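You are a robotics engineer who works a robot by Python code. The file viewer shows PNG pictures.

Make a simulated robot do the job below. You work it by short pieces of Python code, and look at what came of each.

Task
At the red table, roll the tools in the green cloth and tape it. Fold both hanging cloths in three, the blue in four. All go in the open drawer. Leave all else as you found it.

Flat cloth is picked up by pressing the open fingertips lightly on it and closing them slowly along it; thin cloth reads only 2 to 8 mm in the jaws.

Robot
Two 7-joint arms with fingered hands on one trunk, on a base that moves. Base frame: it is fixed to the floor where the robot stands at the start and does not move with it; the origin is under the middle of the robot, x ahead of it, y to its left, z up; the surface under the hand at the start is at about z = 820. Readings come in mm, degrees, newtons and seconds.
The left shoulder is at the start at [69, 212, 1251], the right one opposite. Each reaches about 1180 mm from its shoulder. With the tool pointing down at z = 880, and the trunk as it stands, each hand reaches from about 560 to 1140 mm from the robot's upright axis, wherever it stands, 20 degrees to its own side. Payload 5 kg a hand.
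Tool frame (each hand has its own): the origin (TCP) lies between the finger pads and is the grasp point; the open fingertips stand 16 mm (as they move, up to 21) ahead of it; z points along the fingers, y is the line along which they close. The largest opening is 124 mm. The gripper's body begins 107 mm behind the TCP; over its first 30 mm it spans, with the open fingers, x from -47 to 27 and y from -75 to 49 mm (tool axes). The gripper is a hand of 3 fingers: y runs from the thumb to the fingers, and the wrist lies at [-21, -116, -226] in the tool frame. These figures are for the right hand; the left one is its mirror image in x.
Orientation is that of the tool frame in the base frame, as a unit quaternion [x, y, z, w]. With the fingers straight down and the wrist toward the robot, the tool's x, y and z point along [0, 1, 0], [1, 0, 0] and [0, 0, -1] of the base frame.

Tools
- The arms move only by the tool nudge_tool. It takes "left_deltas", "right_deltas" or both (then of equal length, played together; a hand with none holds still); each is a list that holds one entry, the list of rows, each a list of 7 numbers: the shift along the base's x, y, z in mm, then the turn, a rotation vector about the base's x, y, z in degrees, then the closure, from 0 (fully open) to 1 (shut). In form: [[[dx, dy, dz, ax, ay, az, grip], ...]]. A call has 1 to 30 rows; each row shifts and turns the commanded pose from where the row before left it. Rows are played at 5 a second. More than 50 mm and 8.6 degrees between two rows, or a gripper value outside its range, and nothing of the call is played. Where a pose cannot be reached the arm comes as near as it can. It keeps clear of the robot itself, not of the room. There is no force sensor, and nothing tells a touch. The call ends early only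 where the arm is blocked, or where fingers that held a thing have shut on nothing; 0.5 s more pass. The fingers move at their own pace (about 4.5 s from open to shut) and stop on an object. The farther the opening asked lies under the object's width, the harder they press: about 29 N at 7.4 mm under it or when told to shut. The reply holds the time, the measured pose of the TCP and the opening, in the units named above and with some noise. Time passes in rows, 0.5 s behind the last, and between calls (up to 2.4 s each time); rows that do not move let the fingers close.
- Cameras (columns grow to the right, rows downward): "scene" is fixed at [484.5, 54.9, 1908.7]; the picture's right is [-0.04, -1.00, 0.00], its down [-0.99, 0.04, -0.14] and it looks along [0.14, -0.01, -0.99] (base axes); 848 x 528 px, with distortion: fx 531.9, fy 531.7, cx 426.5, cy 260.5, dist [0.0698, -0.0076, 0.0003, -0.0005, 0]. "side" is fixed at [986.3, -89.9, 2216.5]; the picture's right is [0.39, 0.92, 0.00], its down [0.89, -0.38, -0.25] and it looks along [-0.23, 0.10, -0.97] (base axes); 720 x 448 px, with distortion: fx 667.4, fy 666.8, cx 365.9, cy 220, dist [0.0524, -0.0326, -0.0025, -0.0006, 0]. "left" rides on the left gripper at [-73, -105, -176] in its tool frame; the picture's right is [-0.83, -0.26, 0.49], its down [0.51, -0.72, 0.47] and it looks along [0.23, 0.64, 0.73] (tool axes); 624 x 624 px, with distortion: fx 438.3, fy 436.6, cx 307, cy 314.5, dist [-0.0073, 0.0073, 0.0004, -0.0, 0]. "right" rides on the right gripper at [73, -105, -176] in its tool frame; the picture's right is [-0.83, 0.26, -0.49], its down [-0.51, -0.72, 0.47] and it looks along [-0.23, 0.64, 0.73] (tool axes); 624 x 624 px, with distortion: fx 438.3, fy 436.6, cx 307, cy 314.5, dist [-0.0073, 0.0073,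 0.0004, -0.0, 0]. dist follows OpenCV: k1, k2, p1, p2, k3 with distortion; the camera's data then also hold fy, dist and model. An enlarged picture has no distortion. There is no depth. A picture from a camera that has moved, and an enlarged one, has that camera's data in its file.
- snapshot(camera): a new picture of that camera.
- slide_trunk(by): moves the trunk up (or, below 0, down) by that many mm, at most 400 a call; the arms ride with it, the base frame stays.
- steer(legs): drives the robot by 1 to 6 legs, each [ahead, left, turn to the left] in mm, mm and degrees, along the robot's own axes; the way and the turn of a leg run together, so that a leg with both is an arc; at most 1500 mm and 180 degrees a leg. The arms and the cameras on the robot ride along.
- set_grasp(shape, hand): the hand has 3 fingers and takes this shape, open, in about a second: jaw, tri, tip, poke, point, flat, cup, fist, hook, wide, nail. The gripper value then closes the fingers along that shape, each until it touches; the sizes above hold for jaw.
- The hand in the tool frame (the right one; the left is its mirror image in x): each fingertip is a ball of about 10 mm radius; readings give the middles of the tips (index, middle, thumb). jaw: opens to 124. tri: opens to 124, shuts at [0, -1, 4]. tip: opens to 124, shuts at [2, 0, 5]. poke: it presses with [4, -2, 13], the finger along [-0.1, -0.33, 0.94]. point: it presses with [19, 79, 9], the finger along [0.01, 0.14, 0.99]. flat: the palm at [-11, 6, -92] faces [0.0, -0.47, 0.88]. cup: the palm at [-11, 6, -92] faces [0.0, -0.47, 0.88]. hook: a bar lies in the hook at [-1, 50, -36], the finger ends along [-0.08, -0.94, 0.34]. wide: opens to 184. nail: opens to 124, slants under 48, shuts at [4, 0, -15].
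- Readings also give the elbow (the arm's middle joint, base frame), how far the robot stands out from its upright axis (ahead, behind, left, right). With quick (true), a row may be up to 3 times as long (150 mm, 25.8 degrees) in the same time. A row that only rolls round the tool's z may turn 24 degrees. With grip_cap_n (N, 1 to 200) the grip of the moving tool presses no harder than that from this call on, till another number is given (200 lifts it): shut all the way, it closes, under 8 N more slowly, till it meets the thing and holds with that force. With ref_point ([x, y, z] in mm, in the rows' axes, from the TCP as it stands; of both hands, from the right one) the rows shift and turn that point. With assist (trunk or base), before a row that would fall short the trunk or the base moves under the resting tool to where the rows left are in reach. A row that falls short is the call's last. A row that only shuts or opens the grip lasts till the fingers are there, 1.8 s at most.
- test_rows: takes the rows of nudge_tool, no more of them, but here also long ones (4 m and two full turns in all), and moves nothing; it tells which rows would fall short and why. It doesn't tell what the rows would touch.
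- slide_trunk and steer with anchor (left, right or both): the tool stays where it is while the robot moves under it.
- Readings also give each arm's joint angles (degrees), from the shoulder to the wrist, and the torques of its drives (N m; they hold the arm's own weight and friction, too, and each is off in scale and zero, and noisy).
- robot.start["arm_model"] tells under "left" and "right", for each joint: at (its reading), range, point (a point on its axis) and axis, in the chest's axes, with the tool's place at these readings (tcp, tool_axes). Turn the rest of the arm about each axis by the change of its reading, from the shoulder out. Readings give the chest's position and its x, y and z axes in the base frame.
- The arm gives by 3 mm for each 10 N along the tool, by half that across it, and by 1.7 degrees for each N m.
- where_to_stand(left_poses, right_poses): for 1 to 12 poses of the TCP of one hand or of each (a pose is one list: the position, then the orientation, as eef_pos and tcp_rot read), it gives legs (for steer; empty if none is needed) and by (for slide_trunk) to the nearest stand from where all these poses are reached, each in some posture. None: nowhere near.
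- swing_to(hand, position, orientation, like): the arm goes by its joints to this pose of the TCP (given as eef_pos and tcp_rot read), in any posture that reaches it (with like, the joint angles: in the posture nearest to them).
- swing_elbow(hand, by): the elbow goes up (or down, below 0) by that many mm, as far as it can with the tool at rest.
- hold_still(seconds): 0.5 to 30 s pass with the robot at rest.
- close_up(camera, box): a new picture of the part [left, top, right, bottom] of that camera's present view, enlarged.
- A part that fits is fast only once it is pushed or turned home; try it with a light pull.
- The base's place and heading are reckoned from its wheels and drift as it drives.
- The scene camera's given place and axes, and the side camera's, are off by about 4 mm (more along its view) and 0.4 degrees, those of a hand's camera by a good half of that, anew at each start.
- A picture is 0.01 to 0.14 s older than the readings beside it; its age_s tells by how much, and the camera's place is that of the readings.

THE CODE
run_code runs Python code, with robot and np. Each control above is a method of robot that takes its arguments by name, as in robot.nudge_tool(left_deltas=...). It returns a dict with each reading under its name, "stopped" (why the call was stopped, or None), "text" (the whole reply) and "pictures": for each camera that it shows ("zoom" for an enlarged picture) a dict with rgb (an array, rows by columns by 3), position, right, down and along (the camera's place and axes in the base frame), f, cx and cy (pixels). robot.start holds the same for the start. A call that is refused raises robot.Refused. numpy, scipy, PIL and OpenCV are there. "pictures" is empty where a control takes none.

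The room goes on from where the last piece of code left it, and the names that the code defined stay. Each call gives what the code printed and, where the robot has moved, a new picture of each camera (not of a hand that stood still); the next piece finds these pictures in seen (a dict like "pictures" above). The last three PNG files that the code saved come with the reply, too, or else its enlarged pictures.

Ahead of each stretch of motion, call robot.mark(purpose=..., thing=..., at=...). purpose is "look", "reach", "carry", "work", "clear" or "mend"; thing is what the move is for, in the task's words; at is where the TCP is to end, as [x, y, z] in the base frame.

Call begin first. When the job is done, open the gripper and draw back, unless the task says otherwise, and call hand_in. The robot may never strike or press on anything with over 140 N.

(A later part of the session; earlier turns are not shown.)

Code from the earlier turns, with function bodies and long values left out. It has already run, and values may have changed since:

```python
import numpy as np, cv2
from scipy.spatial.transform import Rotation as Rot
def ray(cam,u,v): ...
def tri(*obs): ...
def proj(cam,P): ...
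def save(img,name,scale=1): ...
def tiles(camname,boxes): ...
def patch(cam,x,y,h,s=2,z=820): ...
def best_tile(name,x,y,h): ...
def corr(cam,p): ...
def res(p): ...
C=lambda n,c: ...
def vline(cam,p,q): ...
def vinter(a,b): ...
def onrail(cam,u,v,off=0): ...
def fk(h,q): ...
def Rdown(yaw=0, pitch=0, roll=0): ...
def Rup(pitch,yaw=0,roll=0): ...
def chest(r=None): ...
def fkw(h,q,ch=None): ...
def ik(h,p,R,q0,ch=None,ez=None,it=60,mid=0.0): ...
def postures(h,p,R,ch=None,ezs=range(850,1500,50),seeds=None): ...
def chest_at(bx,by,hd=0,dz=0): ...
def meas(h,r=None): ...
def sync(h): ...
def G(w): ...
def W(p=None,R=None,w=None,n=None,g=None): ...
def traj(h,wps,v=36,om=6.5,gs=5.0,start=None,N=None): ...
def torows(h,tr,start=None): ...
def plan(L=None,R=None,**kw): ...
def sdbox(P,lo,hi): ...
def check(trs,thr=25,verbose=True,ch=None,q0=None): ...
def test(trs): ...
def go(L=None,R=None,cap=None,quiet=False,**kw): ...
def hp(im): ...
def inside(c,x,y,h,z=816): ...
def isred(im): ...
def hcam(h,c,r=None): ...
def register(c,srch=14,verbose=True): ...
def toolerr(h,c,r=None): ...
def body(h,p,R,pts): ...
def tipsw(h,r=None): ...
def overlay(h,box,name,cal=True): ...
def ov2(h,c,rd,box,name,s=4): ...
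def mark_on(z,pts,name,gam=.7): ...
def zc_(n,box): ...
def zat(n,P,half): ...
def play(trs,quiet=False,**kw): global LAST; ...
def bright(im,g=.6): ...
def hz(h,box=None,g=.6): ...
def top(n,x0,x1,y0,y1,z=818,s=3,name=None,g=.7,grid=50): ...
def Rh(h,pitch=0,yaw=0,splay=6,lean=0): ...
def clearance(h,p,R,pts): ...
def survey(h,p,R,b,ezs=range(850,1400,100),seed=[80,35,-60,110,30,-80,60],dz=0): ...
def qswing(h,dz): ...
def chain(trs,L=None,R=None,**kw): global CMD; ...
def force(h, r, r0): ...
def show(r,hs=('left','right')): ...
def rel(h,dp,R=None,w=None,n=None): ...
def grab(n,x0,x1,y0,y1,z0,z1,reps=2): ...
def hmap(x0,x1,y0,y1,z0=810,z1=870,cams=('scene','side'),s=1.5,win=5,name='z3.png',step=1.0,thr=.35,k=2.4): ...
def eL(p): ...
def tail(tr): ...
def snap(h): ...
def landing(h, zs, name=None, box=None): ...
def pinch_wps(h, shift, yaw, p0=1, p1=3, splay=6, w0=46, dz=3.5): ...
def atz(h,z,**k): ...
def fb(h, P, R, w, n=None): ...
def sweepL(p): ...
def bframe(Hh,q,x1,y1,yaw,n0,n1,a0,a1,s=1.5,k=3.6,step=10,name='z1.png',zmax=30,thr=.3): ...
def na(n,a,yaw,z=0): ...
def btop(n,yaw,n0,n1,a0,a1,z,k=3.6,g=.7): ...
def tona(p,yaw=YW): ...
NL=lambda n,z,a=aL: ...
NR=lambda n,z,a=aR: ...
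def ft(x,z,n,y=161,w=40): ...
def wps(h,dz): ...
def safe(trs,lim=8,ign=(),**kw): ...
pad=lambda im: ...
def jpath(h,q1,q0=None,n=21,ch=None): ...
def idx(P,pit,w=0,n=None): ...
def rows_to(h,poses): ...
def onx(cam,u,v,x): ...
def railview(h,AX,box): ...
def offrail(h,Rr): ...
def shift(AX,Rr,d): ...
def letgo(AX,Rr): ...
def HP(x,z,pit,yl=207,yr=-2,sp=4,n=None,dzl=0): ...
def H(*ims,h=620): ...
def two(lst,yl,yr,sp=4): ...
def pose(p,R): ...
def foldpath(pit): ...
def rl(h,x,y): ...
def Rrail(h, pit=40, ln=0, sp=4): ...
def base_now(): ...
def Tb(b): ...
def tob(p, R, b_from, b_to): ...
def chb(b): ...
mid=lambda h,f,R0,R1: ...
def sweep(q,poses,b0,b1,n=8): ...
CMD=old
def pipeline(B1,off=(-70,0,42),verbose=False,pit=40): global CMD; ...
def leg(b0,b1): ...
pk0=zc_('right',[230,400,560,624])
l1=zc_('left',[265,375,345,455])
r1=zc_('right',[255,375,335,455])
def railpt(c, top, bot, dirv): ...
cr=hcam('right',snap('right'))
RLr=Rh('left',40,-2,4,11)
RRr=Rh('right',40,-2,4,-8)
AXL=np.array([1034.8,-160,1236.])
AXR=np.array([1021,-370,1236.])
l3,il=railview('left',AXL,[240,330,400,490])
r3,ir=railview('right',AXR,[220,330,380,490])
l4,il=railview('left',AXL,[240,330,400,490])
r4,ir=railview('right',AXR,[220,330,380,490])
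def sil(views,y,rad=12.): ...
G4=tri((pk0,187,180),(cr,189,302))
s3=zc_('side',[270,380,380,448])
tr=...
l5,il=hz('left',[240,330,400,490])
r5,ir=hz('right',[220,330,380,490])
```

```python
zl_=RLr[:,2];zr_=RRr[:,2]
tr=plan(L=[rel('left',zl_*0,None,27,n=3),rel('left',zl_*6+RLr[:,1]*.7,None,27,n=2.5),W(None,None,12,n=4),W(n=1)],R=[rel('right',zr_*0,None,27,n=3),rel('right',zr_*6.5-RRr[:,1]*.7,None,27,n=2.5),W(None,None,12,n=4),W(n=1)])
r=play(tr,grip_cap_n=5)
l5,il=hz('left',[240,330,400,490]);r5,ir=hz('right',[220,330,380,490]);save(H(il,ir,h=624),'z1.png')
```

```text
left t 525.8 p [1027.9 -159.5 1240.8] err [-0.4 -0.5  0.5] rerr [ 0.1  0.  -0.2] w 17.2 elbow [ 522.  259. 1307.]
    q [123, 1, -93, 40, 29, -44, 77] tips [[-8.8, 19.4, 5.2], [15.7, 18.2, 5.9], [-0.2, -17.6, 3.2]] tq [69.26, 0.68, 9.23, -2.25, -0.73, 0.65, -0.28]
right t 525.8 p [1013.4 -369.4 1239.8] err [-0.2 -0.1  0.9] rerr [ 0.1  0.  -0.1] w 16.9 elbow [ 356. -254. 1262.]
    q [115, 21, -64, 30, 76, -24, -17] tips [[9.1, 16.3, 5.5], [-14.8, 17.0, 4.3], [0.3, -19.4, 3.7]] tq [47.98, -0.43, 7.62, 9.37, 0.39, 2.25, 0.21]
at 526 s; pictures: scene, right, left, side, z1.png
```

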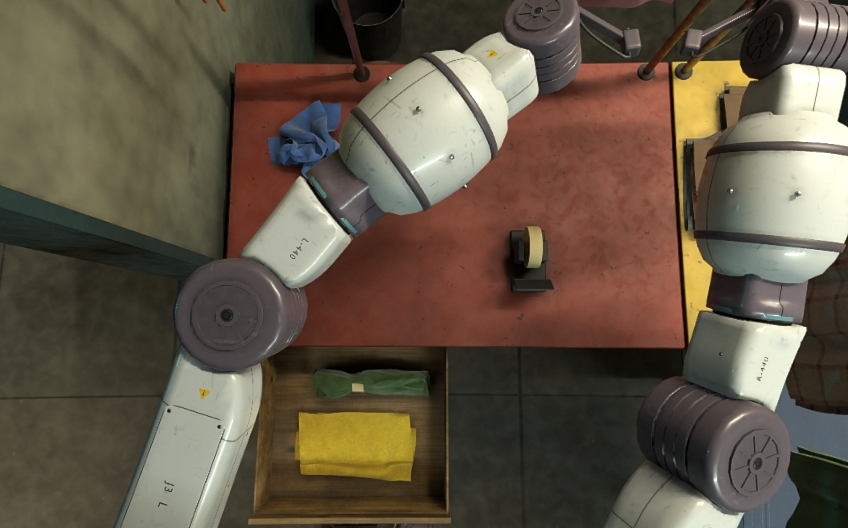

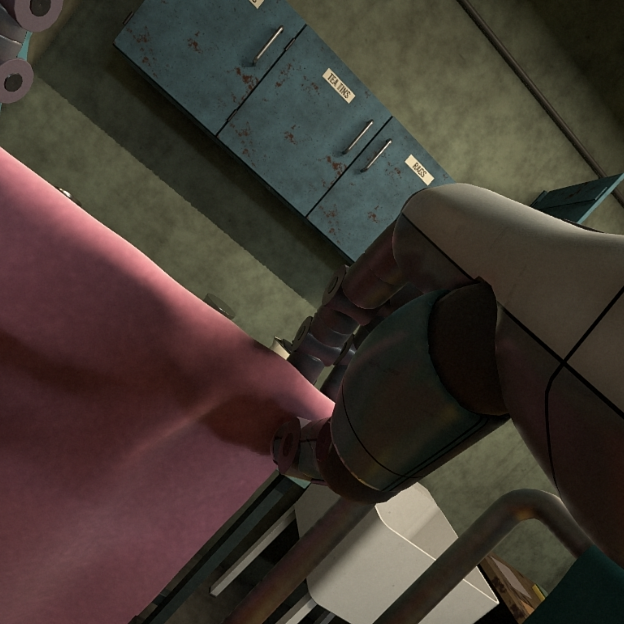

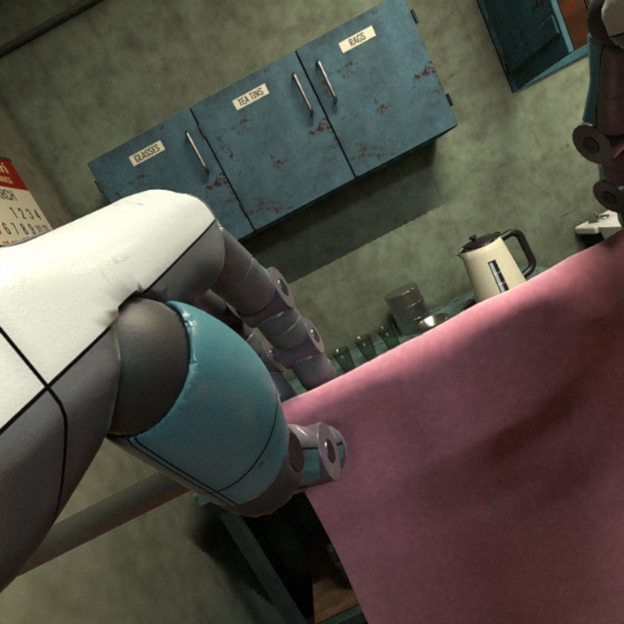

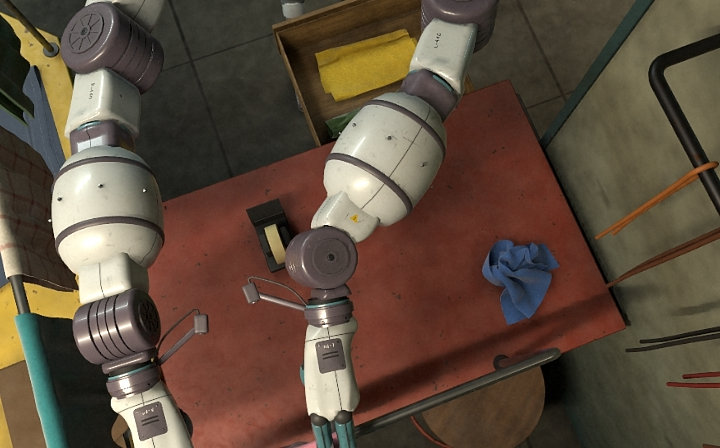

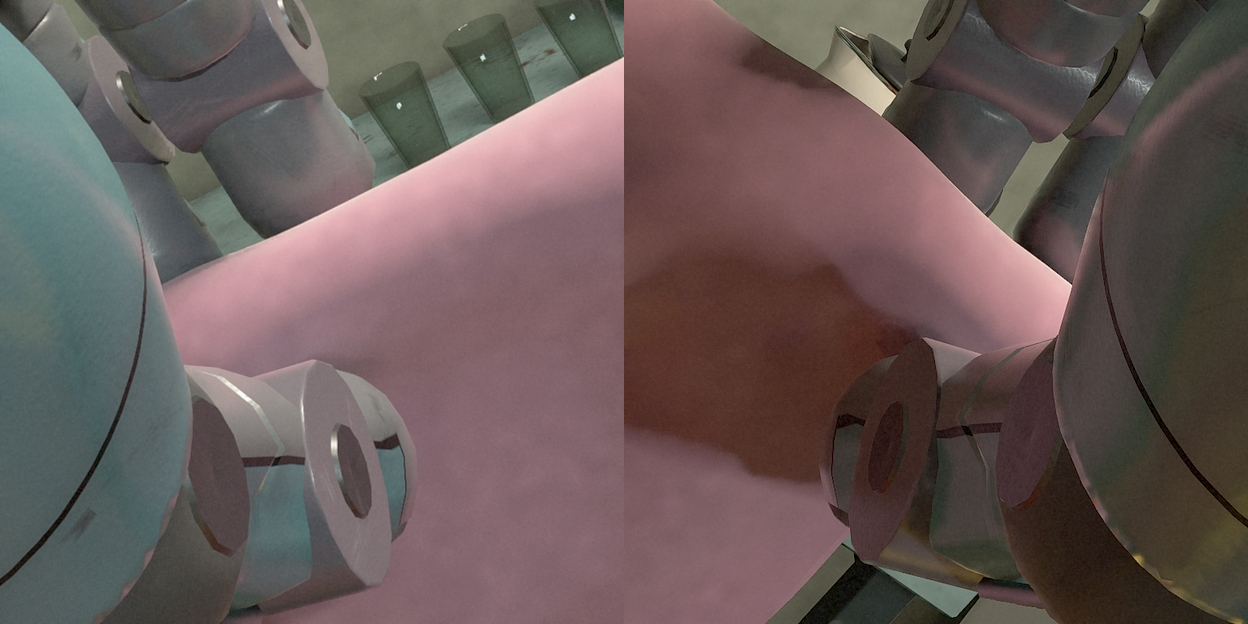

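```python
tr=plan(L=offrail('left',RLr),R=offrail('right',RRr));safe(tr,thr=40,ign=('rail',));r=play(tr,grip_cap_n=8)
l5,il=hz('left',[240,330,400,490]);r5,ir=hz('right',[220,330,380,490]);save(H(il,ir,h=624),'z1.png')
```

```text
left N 16 near: {} unreach [] elbow [ 527.  284. 1321.] q [125.   4. -93.  47.  29. -48.  78.]
right N 16 near: {'postR': (33, 'fing', 0)} unreach [] elbow [ 333. -285. 1264.] q [116.  26. -67.  39.  69. -26.  -6.]
arm-arm (53, 'cam', 'cam', 0)
left t 530.0 p [1010.2 -152.3 1263.6] err [0.3 0.4 0.5] rerr [ 0.1  0.  -0.2] w 11.2 elbow [ 527.  283. 1324.]
    q [125, 4, -94, 46, 30, -48, 78] tips [[-7.5, 11.1, 4.2], [15.9, 13.9, 4.1], [-1.4, -8.9, 1.3]] tq [67.62, 1.01, 10.34, -3.15, -0.68, 0.58, -0.31]
right t 530.0 p [ 994.5 -364.3 1261.5] err [ 0.1  0.2 -0. ] rerr [ 0.1  0.  -0.1] w 12.2 elbow [ 333. -286. 1267.]
    q [116, 26, -68, 39, 70, -26, -5] tips [[8.2, 10.2, 5.0], [-14.6, 13.4, 4.4], [0.1, -10.4, 1.4]] tq [45.85, -0.74, 10.4, 6.32, 0.33, 2.08, 0.21]
at 530 s; pictures: scene, right, left, side, z1.png
```

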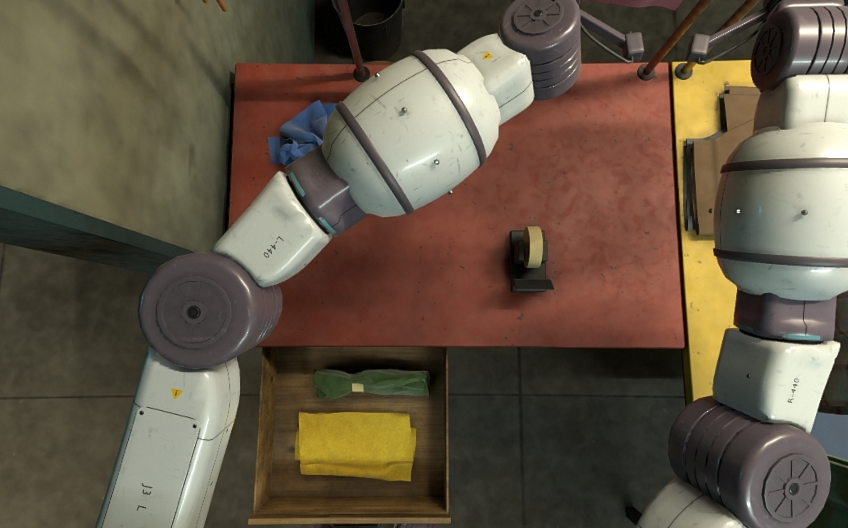

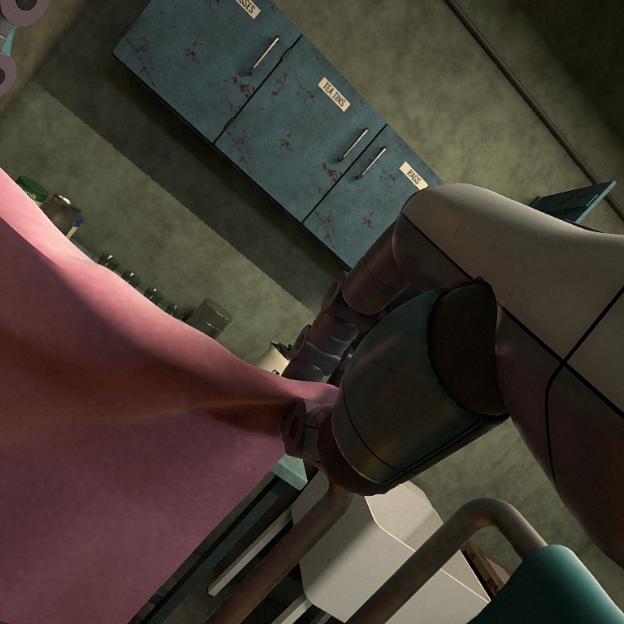

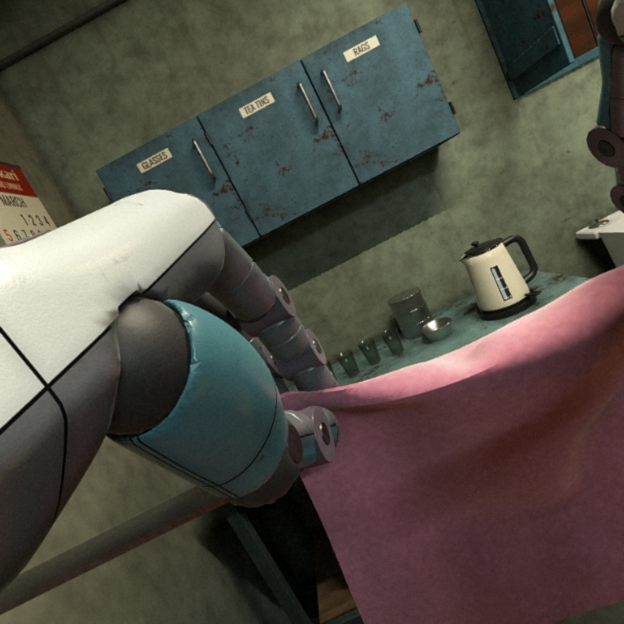

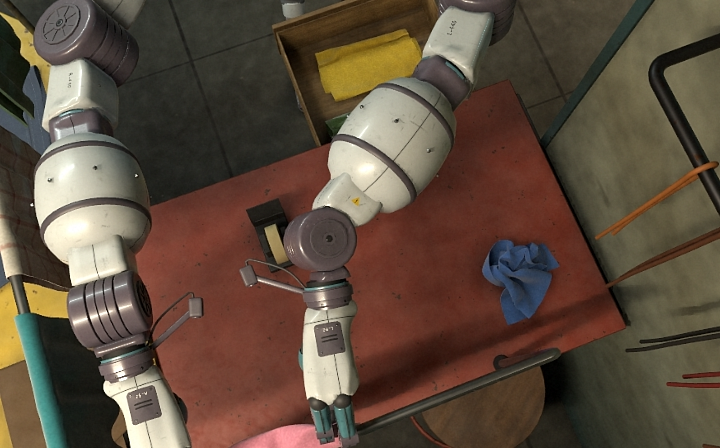

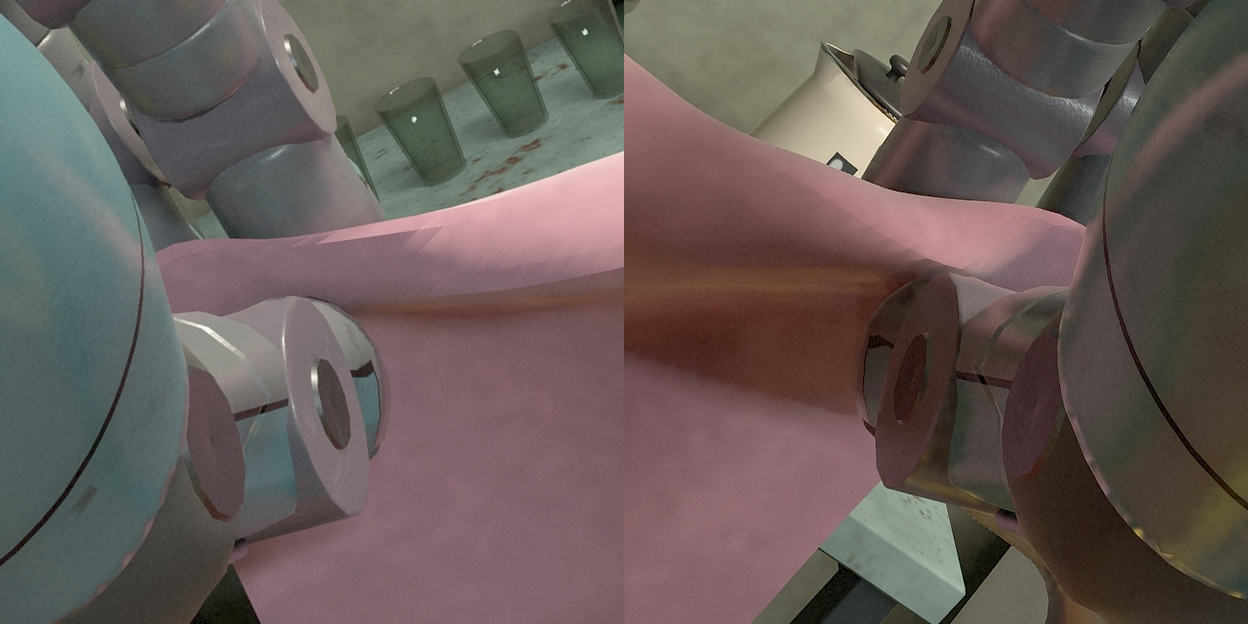

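```python
robot.mark(purpose='carry',thing='pink cloth',at=[610,-24,1030])
def both(lst,sep=211):
    L=[];R=[]
    for e in lst:
        x,yr,z,pit,ln,dx=e[:6];n=e[6] if len(e)>6 else None
        L.append(W([x+dx,yr+sep,z],Rh('left',pit,-2 if dx else 0,4,ln),n=n));R.append(W([x,yr,z+1],Rh('right',pit,-2 if dx else 0,4,-max(ln-3,0)),n=n))
    return dict(L=L,R=R)
tr=plan(**both([(950,-345,1268,37,11,14),(860,-255,1258,29,10,10),(770,-130,1190,18,6,5),(670,-40,1095,9,1,0),(615,-24,1040,5,0,0)]),v=30)
q=check(tr,thr=50)
```

```text
left N 22 near: {'wall': (14, 'fore', 7)} unreach [] elbow [ 483.  658. 1286.] q [123.  51. -97. 130.  50. -88.  93.]
right N 22 near: {'sidecloth': (-14, 'fore', 21)} unreach [] elbow [ 207. -396. 1201.] q [106.  46. -78. 119.  53. -72.  55.]
arm-arm (40, 'cam', 'cam', 21)
at 530 s; pictures: none, as the robot has not moved
```

```python
B2=np.array([-180,240,0.]);Bn=base_now()
tr1=plan(**both([(945,-345,1268,37,11,14),(880,-275,1258,31,9,18),(838,-235,1240,26,6,30)],sep=210),v=26)
q1=check(tr1,thr=50);print(sweep(q1,None,Bn,B2))
old={h:list(v) for h,v in CMD.items()}
for h in tr1:p,R_=tob(tr1[h][-1][0],tr1[h][-1][1],Bn,B2);CMD[h]=[p,R_,1.0];print(h,p.round(),Rot.from_matrix(R_@Rh(h,0,0,4).T).as_euler('xyz',degrees=True).round())
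tr2=plan(**both([(650,18,1130,13,1,0),(545,14,1045,5,0,0),(515,14,1000,3,0,0),(600,14,920,0,0,0),(705,14,845,-4,0,0)]),v=30)
check(tr2,thr=50,ch=chb(B2),q0=q1);CMD=old
```

```text
left N 10 near: {'wall': (18, 'fore', 9)} unreach [] elbow [ 538.  456. 1353.] q [129.  25. -92.  86.  42. -72.  80.]
right N 10 near: {'sidecloth': (3, 'fore', 9)} unreach [] elbow [ 235. -381. 1261.] q [115.  42. -72.  82.  58. -51.  27.]
arm-arm (48, 'cam', 'cam', 4)
{('left', 'wall'): (18, np.float64(0.0)), ('right', 'sidecloth'): (2, np.float64(0.0))}
left [ 778.  251. 1240.] [ -6. -26.  14.]
right [ 807.   41. 1241.] [ -3. -26.  14.]
left N 23 near: {} unreach [] elbow [ 344.  593. 1189.] q [ 109.   21. -101.   77.   56.  -58.   65.]
right N 23 near: {'sidecloth': (1, 'fore', 13)} unreach [] elbow [ 248. -269. 1138.] q [ 98.  43. -82.  83.  55. -57.  44.]
arm-arm (40, 'cam', 'cam', 13)
at 530 s; pictures: none, as the robot has not moved
```

```python
for dz in (-70,-100):
    qr=qswing('right',dz);print('dz',dz,qr.round(),fkw('right',qr,None)[2][3].round(),clearance('right',CMD['right'][0],CMD['right'][1],fkw('right',qr,None)[2]))
    tr1=plan(**both([(950,-345,1268,37,11,14),(900,-295,1258,33,9,16),(868,-265,1245,29,7,18)],sep=210),v=26)
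    q1=check(tr1,thr=50,q0={'right':qr});print(sweep(q1,None,Bn,B2))
    old={h:list(v) for h,v in CMD.items()}
    for h in tr1:p,R_=tob(tr1[h][-1][0],tr1[h][-1][1],Bn,B2);CMD[h]=[p,R_,1.0];print(h,p.round())
    tr2=plan(**both([(670,14,1130,13,1,0),(555,14,1045,5,0,0),(525,14,1000,3,0,0),(605,14,920,0,0,0),(710,14,845,-4,0,0)]),v=30)
    check(tr2,thr=50,ch=chb(B2),q0=q1);CMD=old
```

```text
dz -70 [105.  15. -18.  39.  39. -40. -23.] [ 369. -226. 1197.] {}
left N 8 near: {'wall': (32, 'fore', 7)} unreach [] elbow [ 541.  427. 1350.] q [128.  21. -93.  81.  38. -69.  80.]
right N 8 near: {} unreach [] elbow [ 322. -259. 1099.] q [ 92.  20. -19.  76.  33. -68.  -3.]
arm-arm (50, 'cam', 'cam', 6)
{('left', 'wall'): (32, np.float64(0.0))}
left [ 803.  227. 1245.]
right [ 844.   20. 1246.]
left N 24 near: {} unreach [] elbow [ 345.  590. 1189.] q [ 109.   21. -101.   76.   56.  -58.   65.]
right N 24 near: {} unreach [] elbow [ 210. -134.  935.] q [ 67.  22. -23.  82.  26. -81.  14.]
arm-arm (40, 'cam', 'cam', 18)
dz -100 [102.   8.   0.  40.  27. -44. -31.] [ 384. -188. 1173.] {}
left N 8 near: {'wall': (32, 'fore', 7)} unreach [] elbow [ 541.  427. 1350.] q [128.  21. -93.  81.  38. -69.  80.]
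right N 8 near: {} unreach [] elbow [ 359. -175. 1075.] q [ 90.   8.  -1.  76.  21. -75. -15.]
arm-arm (50, 'cam', 'cam', 6)
{('left', 'wall'): (32, np.float64(0.0))}
left [ 803.  227. 1245.]
right [ 844.   20. 1246.]
left N 24 near: {} unreach [] elbow [ 345.  590. 1189.] q [ 109.   21. -101.   76.   56.  -58.   65.]
right N 24 near: {'drR': (44, 'fore', 15), 'drF': (35, 'fore', 16)} unreach [] elbow [208. -27. 898.] q [ 64.   7.  -3.  82.  10. -86.  -1.]
arm-arm (40, 'cam', 'cam', 18)
at 530 s; pictures: none, as the robot has not moved
```

```python
for dz in (-35,-45):
    qr=qswing('right',dz);print('dz',dz,qr.round())
    tr1=plan(**both([(950,-345,1268,37,11,14),(900,-295,1258,33,9,16),(868,-265,1245,29,7,18)],sep=210),v=26)
    q1=check(tr1,thr=70,q0={'right':qr});print(sweep(q1,None,Bn,B2))
    old={h:list(v) for h,v in CMD.items()}
    for h in tr1:p,R_=tob(tr1[h][-1][0],tr1[h][-1][1],Bn,B2);CMD[h]=[p,R_,1.0]
    tr2=plan(**both([(670,14,1130,13,1,0),(555,14,1045,5,0,0),(525,14,1000,3,0,0),(605,14,920,0,0,0),(710,14,845,-4,0,0)]),v=30)
    check(tr2,thr=70,ch=chb(B2),q0=q1);CMD=old
```

```text
dz -35 [110.  22. -48.  39.  57. -32. -12.]
left N 8 near: {'wall': (32, 'fore', 7)} unreach [] elbow [ 541.  427. 1350.] q [128.  21. -93.  81.  38. -69.  80.]
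right N 8 near: {'sidecloth': (39, 'fore', 7), 'postR': (63, 'fing', 0)} unreach [] elbow [ 270. -346. 1186.] q [103.  35. -49.  76.  49. -56.  14.]
arm-arm (50, 'cam', 'cam', 6)
{('left', 'wall'): (32, np.float64(0.0)), ('right', 'sidecloth'): (38, np.float64(0.0))}
left N 24 near: {} unreach [] elbow [ 345.  590. 1189.] q [ 109.   21. -101.   76.   56.  -58.   65.]
right N 24 near: {'sidecloth': (26, 'fore', 14)} unreach [] elbow [ 232. -241. 1052.] q [ 83.  38. -58.  82.  46. -67.  34.]
arm-arm (40, 'cam', 'cam', 18)
dz -45 [109.  21. -41.  39.  53. -34. -14.]
left N 8 near: {'wall': (32, 'fore', 7)} unreach [] elbow [ 541.  427. 1350.] q [128.  21. -93.  81.  38. -69.  80.]
right N 8 near: {'sidecloth': (54, 'fore', 7), 'postR': (63, 'fing', 0)} unreach [] elbow [ 280. -331. 1163.] q [100.  32. -42.  76.  46. -59.  11.]
arm-arm (50, 'cam', 'cam', 6)
{('left', 'wall'): (32, np.float64(0.0))}
left N 24 near: {} unreach [] elbow [ 345.  590. 1189.] q [ 109.   21. -101.   76.   56.  -58.   65.]
right N 24 near: {'sidecloth': (44, 'fore', 14)} unreach [] elbow [ 226. -225. 1023.] q [ 78.  35. -49.  82.  42. -71.  30.]
arm-arm (40, 'cam', 'cam', 18)
at 530 s; pictures: none, as the robot has not moved
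```

```python
r=robot.swing_elbow(hand='right',by=-42);LAST=r;show(r,['right'])
tr1=plan(**both([(950,-345,1268,37,11,14),(900,-295,1258,33,9,16),(868,-265,1245,29,7,18)],sep=210),v=22)
safe(tr1,lim=20,thr=70);r=play(tr1,grip_cap_n=12)
q={h:LAST[h+'_joint angles'] for h in('left','right')};print(sweep(q,None,base_now(),B2),leg(base_now(),B2))
```

```text
right t 533.0 p [ 994.5 -364.6 1261.6] err [ 0.1 -0.1  0.1] rerr [0.1 0.1 0.1] w 11.2 elbow [ 347. -266. 1228.]
    q [110, 22, -45, 39, 55, -33, -13] tips [[8.2, 10.2, 5.0], [-14.6, 13.4, 4.4], [0.1, -10.4, 1.4]] tq [46.72, 1.82, 7.8, 13.32, 0.27, 2.29, 0.38]
left N 10 near: {'wall': (32, 'fore', 9)} unreach [] elbow [ 541.  427. 1350.] q [129.  22. -93.  81.  39. -69.  81.]
right N 10 near: {'sidecloth': (44, 'fore', 9), 'postR': (61, 'fing', 0)} unreach [] elbow [ 275. -341. 1176.] q [102.  34. -46.  76.  47. -57.  13.]
arm-arm (50, 'cam', 'cam', 8)
left t 536.1 p [ 886.   -54.9 1245.1] err [0.  0.1 0.1] rerr [ 0.2  0.1 -0.3] w 8.3 elbow [ 541.  427. 1350.]
    q [128, 22, -92, 81, 39, -69, 80] tips [[-8.6, 11.4, 4.2], [15.2, 11.4, 2.6], [-0.5, -8.3, 1.7]] tq [61.03, 0.18, 14.22, -3.96, -1.15, 0.51, -0.3]
right t 536.1 p [ 867.8 -264.4 1246.8] err [-0.2  0.6  0.8] rerr [-0.2 -0.1  0.1] w 2.1 elbow [ 276. -338. 1174.]
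    q [101, 34, -45, 76, 47, -58, 12] tips [[8.3, 9.0, 5.3], [-15.4, 9.6, 3.7], [0.4, -10.2, 2.3]] tq [41.28, 4.44, 12.99, 8.27, -0.42, 1.8, 0.17]
{('left', 'wall'): (31, np.float64(0.0))} [-125.6526481702304, -7.840994422343311, 16.1]
at 536 s; pictures: scene, right, left, side
```

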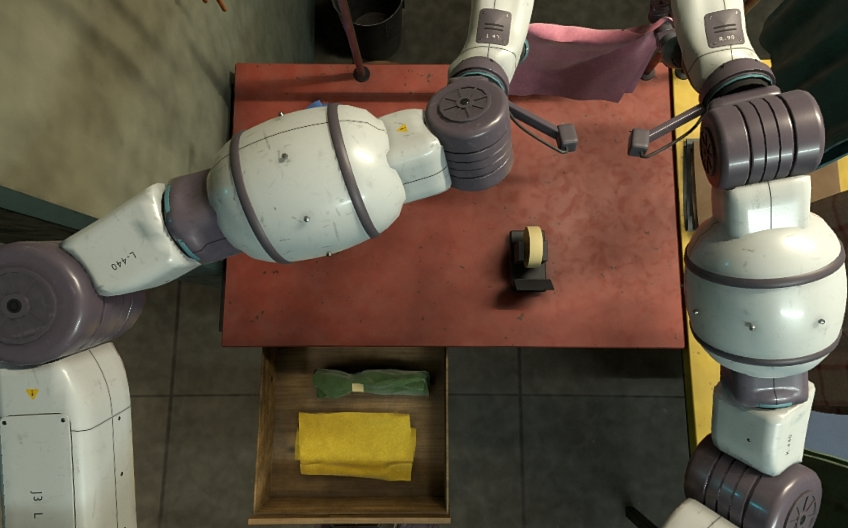

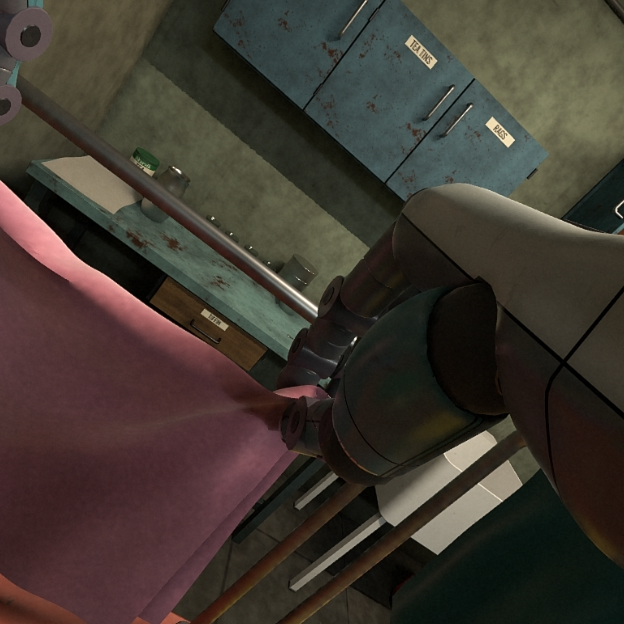

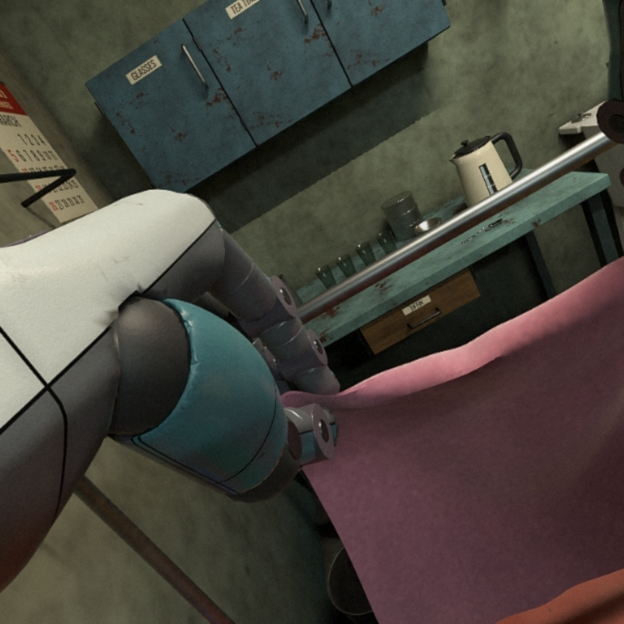

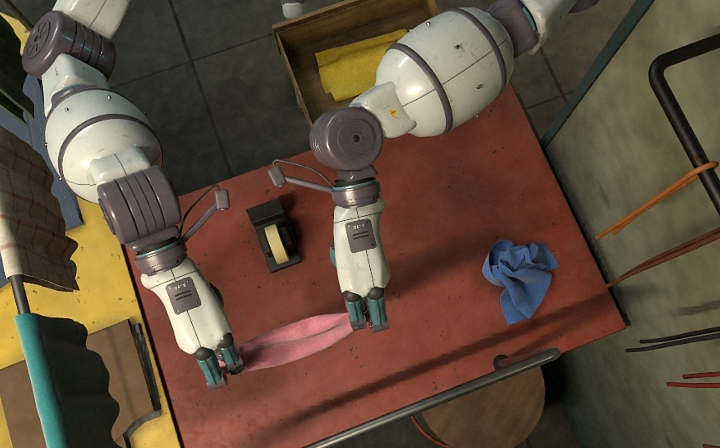

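```python
l5,il=hz('left',[240,330,400,490]);r5,ir=hz('right',[220,330,380,490]);save(H(il,ir,h=624),'z1.png')
a=zc_('scene',[495,5,685,123]);save(bright(a['rgb'],.6),'z2.png');b=zc_('right',[80,420,284,624]);c=zc_('side',[220,290,380,390]);save(H(bright(b['rgb'],.5),bright(c['rgb'],.7),h=450),'z3.png')
```

```text
at 539 s; pictures: z1.png, z2.png, z3.png
```

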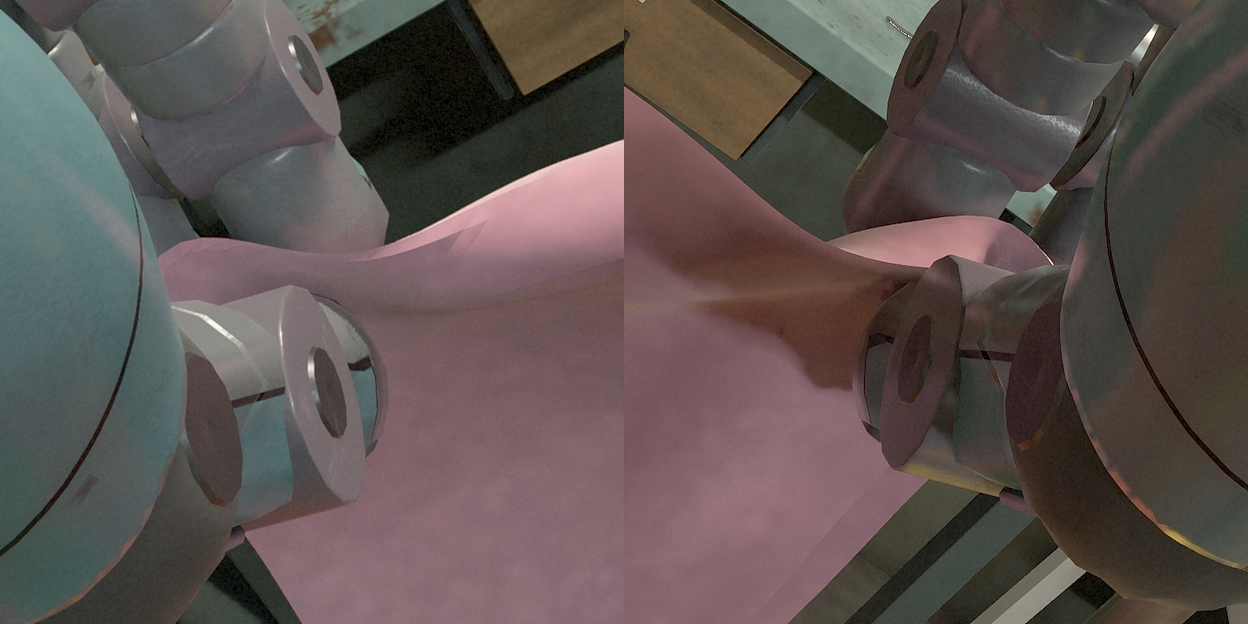

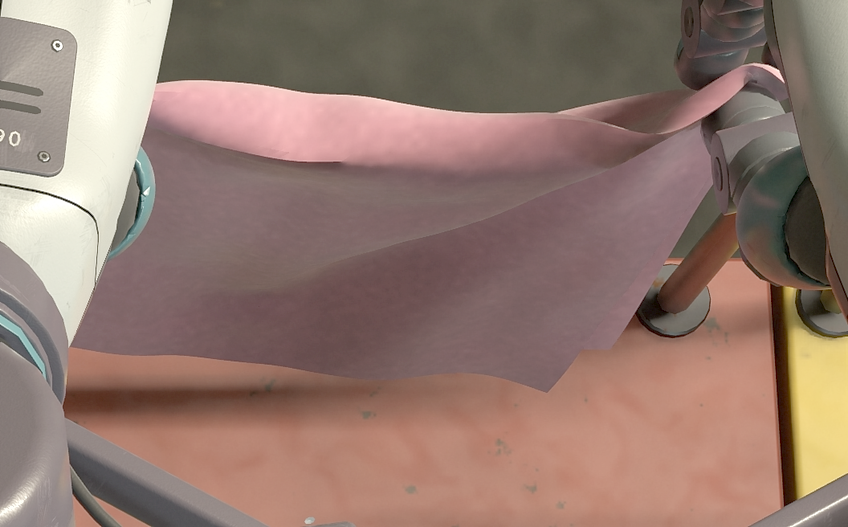

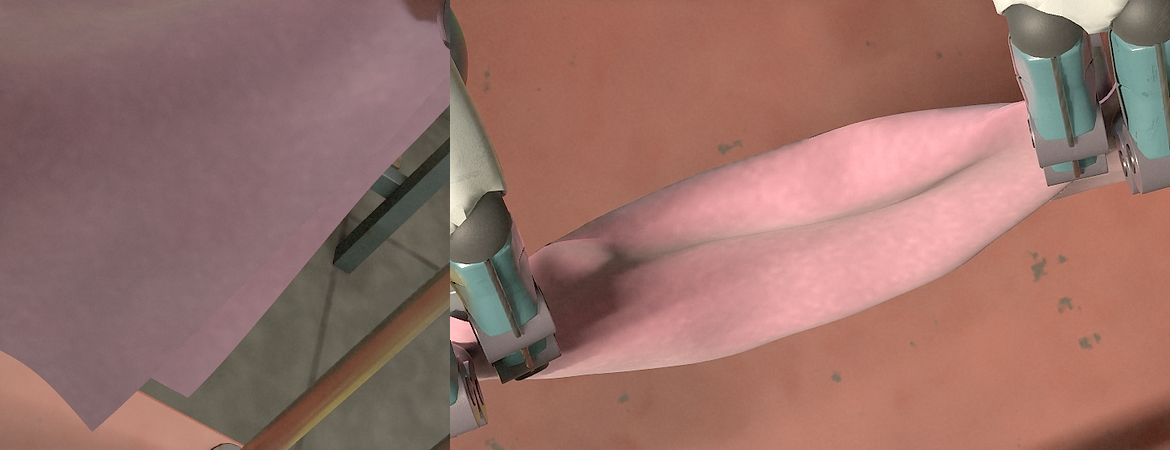

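```python
k=624/450
print('front',tri((a,548,392),(b,93*k,431*k)),'back',tri((a,610,349),(b,190*k,397*k)))
lg=leg(base_now(),B2);r=robot.steer(legs=[lg]);LAST=r;sync('left');sync('right');show(r);print(base_now())
```

```text
front (array([ 886.4, -285.2, 1018.7]), [1.2, 1.2]) back (array([ 889.4, -300.5, 1047.1]), [2.6, 2.6])
left t 540.9 p [ 806.2  223.7 1244.1] err [0. 0. 0.] rerr [0. 0. 0.] w 8.3 elbow [ 341.  593. 1349.]
    q [128, 22, -92, 81, 38, -69, 80] tips [[-8.6, 11.4, 4.2], [15.2, 11.4, 2.6], [-0.5, -8.3, 1.7]] tq [61.35, 0.24, 14.27, -3.5, -1.13, 0.44, -0.32]
right t 540.9 p [ 846.1   17.2 1246.3] err [0. 0. 0.] rerr [0. 0. 0.] w 2.1 elbow [ 297. -216. 1174.]
    q [101, 34, -45, 76, 47, -58, 12] tips [[8.3, 9.0, 5.3], [-15.4, 9.6, 3.7], [0.4, -10.2, 2.3]] tq [40.37, 4.62, 13.21, 8.32, -0.19, 2.14, 0.23]
[-1.752e+02  2.395e+02 -1.000e-01]
at 541 s; pictures: scene, right, left, side
```

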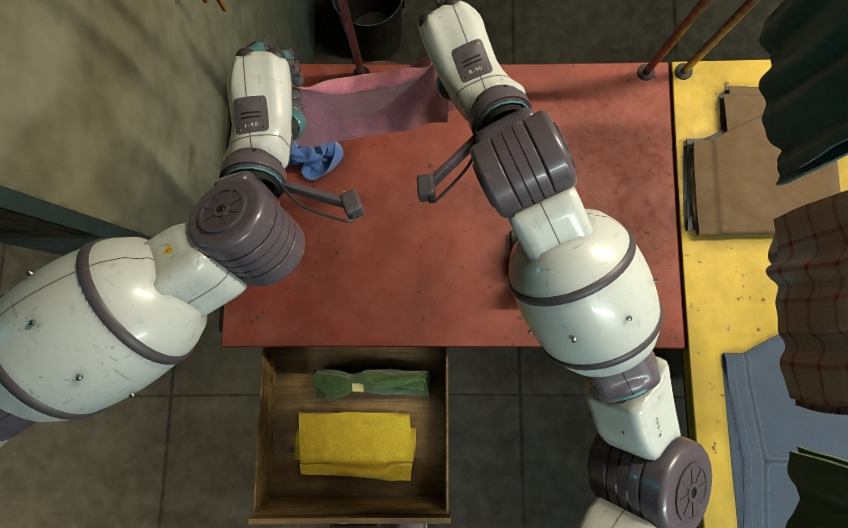

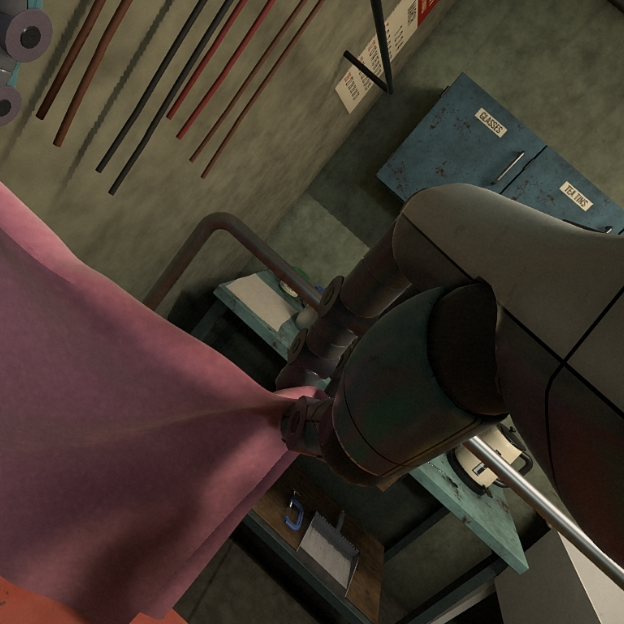

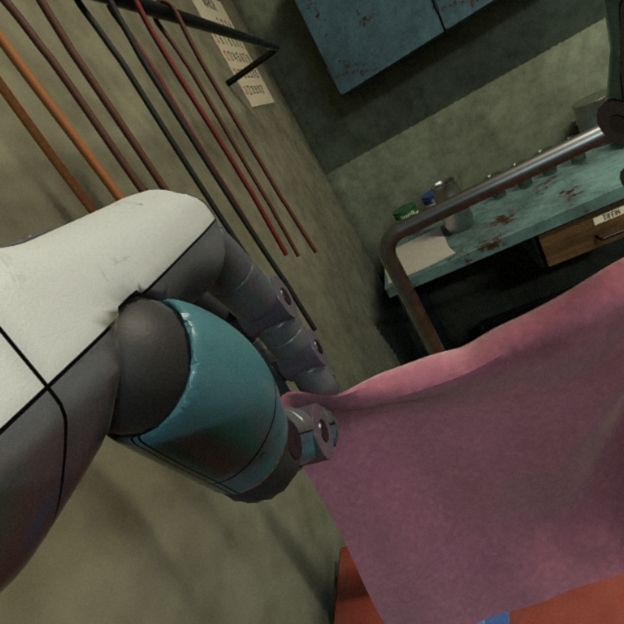

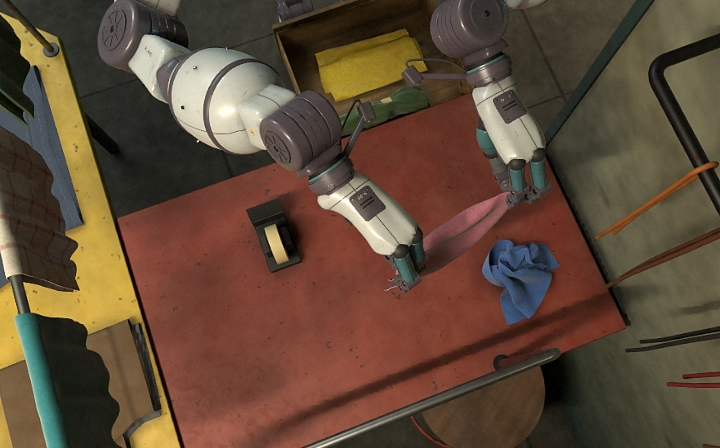

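```python
L=[W([700,225,1160],Rh('left',17,6,4,3)),W([580,225,1085],Rh('left',8,0,4,0)),W([530,225,1050],Rh('left',5,0,4,0))]
R=[W([718,15,1161],Rh('right',17,6,4,-2)),W([582,14,1086],Rh('right',8,0,4,0)),W([530,14,1051],Rh('right',5,0,4,0))]
tr=plan(L=L,R=R,v=28);safe(tr,lim=20,thr=60);r=play(tr)
a=zc_('left',[300,380,544,624]);b=zc_('right',[40,380,284,624]);save(H(bright(a['rgb'],.6),bright(b['rgb'],.6),h=624),'z1.png')
c=zc_('side',[330,60,490,160]);save(bright(c['rgb'],.7),'z2.png')
```

```text
left N 15 near: {} unreach [] elbow [ 308.  688. 1294.] q [122.  34. -95. 117.  52. -80.  84.]
right N 15 near: {'sidecloth': (35, 'fore', 14)} unreach [] elbow [ 152. -345. 1099.] q [ 80.  54. -45. 122.  47. -86.  48.]
arm-arm (40, 'cam', 'cam', 11)
left t 546.8 p [ 529.7  225.2 1050.7] err [-0.3  0.2  0.7] rerr [-0.  -0.   0.1] w 8.3 elbow [ 308.  688. 1295.]
    q [122, 34, -96, 117, 52, -80, 85] tips [[-8.6, 11.4, 4.2], [15.2, 11.4, 2.6], [-0.5, -8.3, 1.7]] tq [49.65, -0.96, 14.65, -2.1, -0.79, 0.26, -0.34]
right t 546.8 p [ 529.4   14.1 1051.5] err [-0.6  0.1  0.5] rerr [-0.1 -0.3 -0.1] w 2.1 elbow [ 152. -344. 1098.]
    q [80, 54, -45, 123, 47, -86, 48] tips [[8.3, 9.0, 5.3], [-15.2, 8.8, 3.6], [0.4, -10.2, 2.3]] tq [27.73, 13.56, 13.6, 4.97, -0.94, 0.98, 0.23]
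at 547 s; pictures: scene, right, left, side, z1.png, z2.png
```

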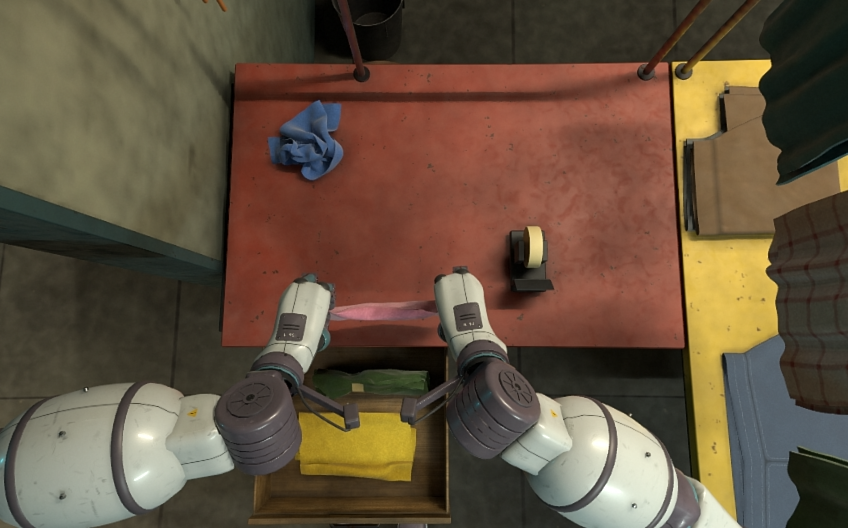

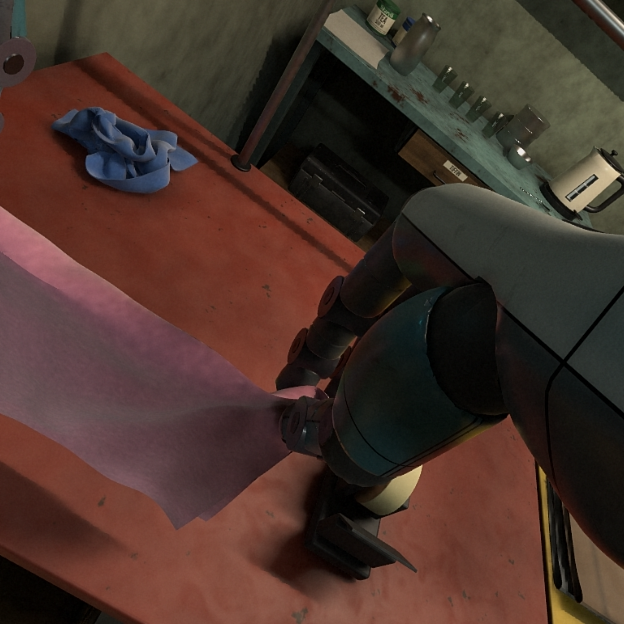

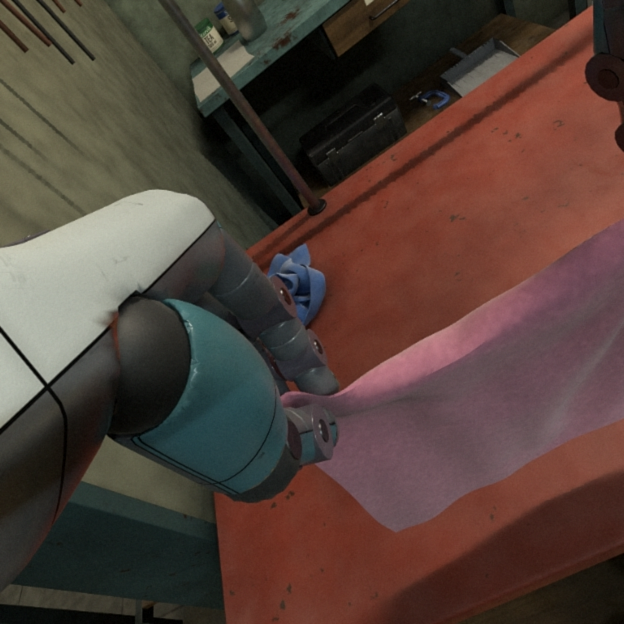

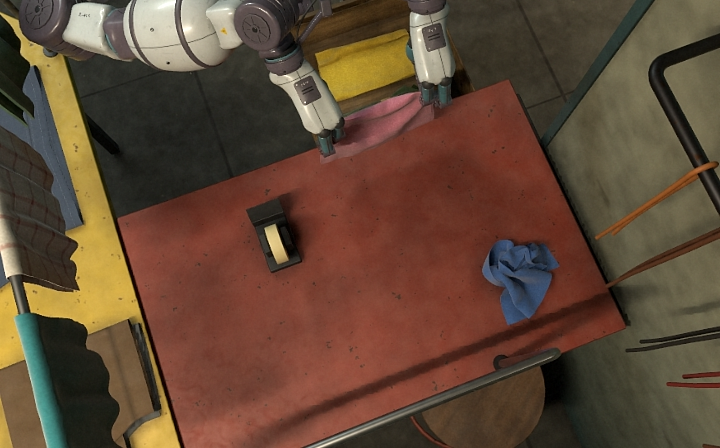

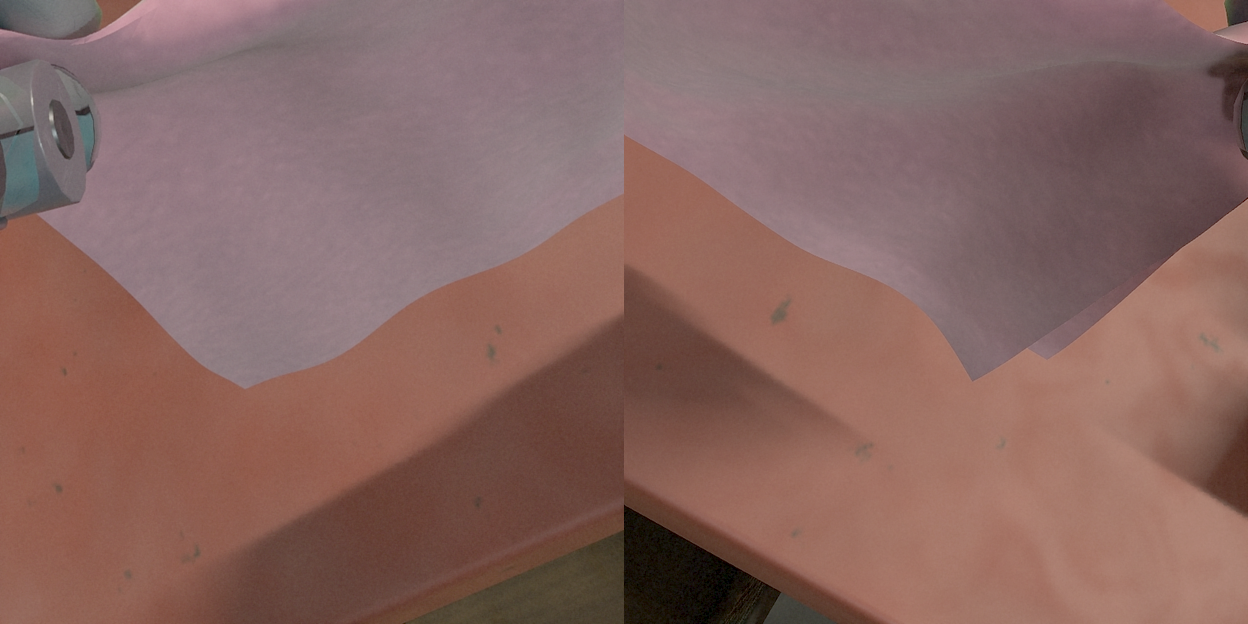

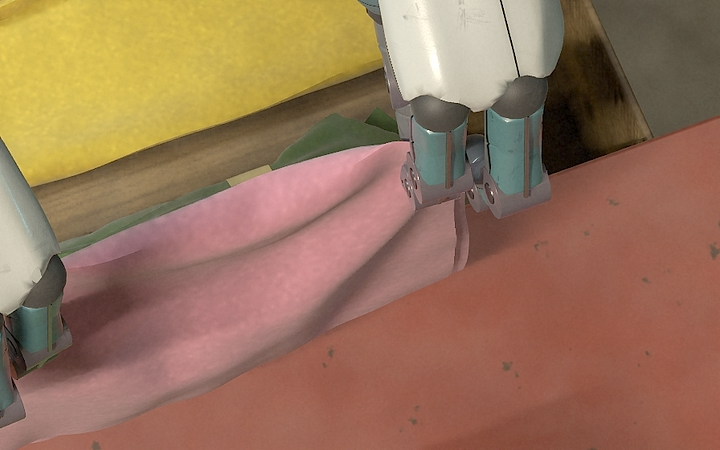

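```python
print(onx(a,245,388,532).round(),onx(b,973-624,381,532).round(),onx(b,1048-624,359,536).round())
robot.mark(purpose='carry',thing='pink cloth, onto the table',at=[705,6,850])
tr=plan(**two([(505,-4,1022,5,2.5),(506,-6,1004,5,1.5),(532,-7,987,4,2),(570,-8,982,3,2.5)],225,14));safe(tr,lim=20,thr=60);r=play(tr)
a=zc_('left',[300,380,544,624]);b=zc_('right',[40,380,284,624]);save(H(bright(a['rgb'],.6),bright(b['rgb'],.6),h=624),'z1.png')
c=zc_('side',[310,70,470,170]);save(bright(c['rgb'],.7),'z2.png')
```

```text
[532. 268. 846.] [532.  -8. 791.] [536. -19. 833.]
left N 9 near: {} unreach [] elbow [ 320.  668. 1260.] q [118.  31. -98. 109.  49. -74.  83.]
right N 9 near: {'sidecloth': (19, 'fore', 3)} unreach [] elbow [ 154. -332. 1074.] q [ 77.  52. -47. 115.  44. -80.  45.]
arm-arm (40, 'cam', 'cam', 0)
Traceback (most recent call last):
  File "code288", line 3, in <module>
    tr=plan(**two([(505,-4,1022,5,2.5),(506,-6,1004,5,1.5),(532,-7,987,4,2),(570,-8,982,3,2.5)],225,14));safe(tr,lim=20,thr=60);r=play(tr)
                                                                                                         ~~~~^^^^^^^^^^^^^^^^^^
  File "code163", line 8, in safe
    if bad or aa<8 or re.search(r'unreach \[\d',s): raise RuntimeError(f'not safe {bad} {aa}')
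                                                    ^^^^^^^^^^^^^^^^^^^^^^^^^^^^^^^^^^^^^^^^^^
RuntimeError: not safe [('sidecloth', 19)] 40
at 547 s; pictures: none, as the robot has not moved
```

```python
tr=plan(**two([(518,0,1026,4,2.5),(519,0,1006,3,1.5),(544,-2,989,2,2),(580,-5,984,2,2.5)],225,14));safe(tr,lim=20,thr=60);r=play(tr)
a=zc_('left',[300,380,544,624]);b=zc_('right',[40,380,284,624]);save(H(bright(a['rgb'],.6),bright(b['rgb'],.6),h=624),'z1.png')
c=zc_('side',[310,70,470,170]);save(bright(c['rgb'],.7),'z2.png')
```

```text
left N 9 near: {} unreach [] elbow [ 321.  667. 1261.] q [118.  31. -98. 108.  50. -74.  81.]
right N 9 near: {'sidecloth': (31, 'fore', 2)} unreach [] elbow [ 164. -324. 1074.] q [ 79.  50. -48. 113.  45. -81.  44.]
arm-arm (40, 'cam', 'cam', 0)
left t 551.6 p [579.7 220.2 984.1] err [-0.3  0.2  0.1] rerr [ 0.1 -0.1  0.1] w 8.3 elbow [ 321.  667. 1261.]
    q [118, 31, -98, 108, 50, -74, 81] tips [[-8.6, 11.4, 4.2], [15.2, 11.4, 2.6], [-0.5, -8.3, 1.7]] tq [53.36, 0.24, 14.66, 0.25, -0.75, 0.33, -0.25]
right t 551.6 p [579.7   9.6 985.3] err [-0.3  0.6 -0.7] rerr [-0.  -0.2 -0.1] w 2.1 elbow [ 164. -325. 1076.]
    q [78, 51, -48, 113, 45, -81, 44] tips [[8.3, 9.0, 5.3], [-15.2, 8.8, 3.6], [0.3, -9.1, 1.4]] tq [29.19, 13.59, 15.21, 6.96, -0.85, 1.23, 0.14]
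at 552 s; pictures: scene, right, left, side, z1.png, z2.png
```

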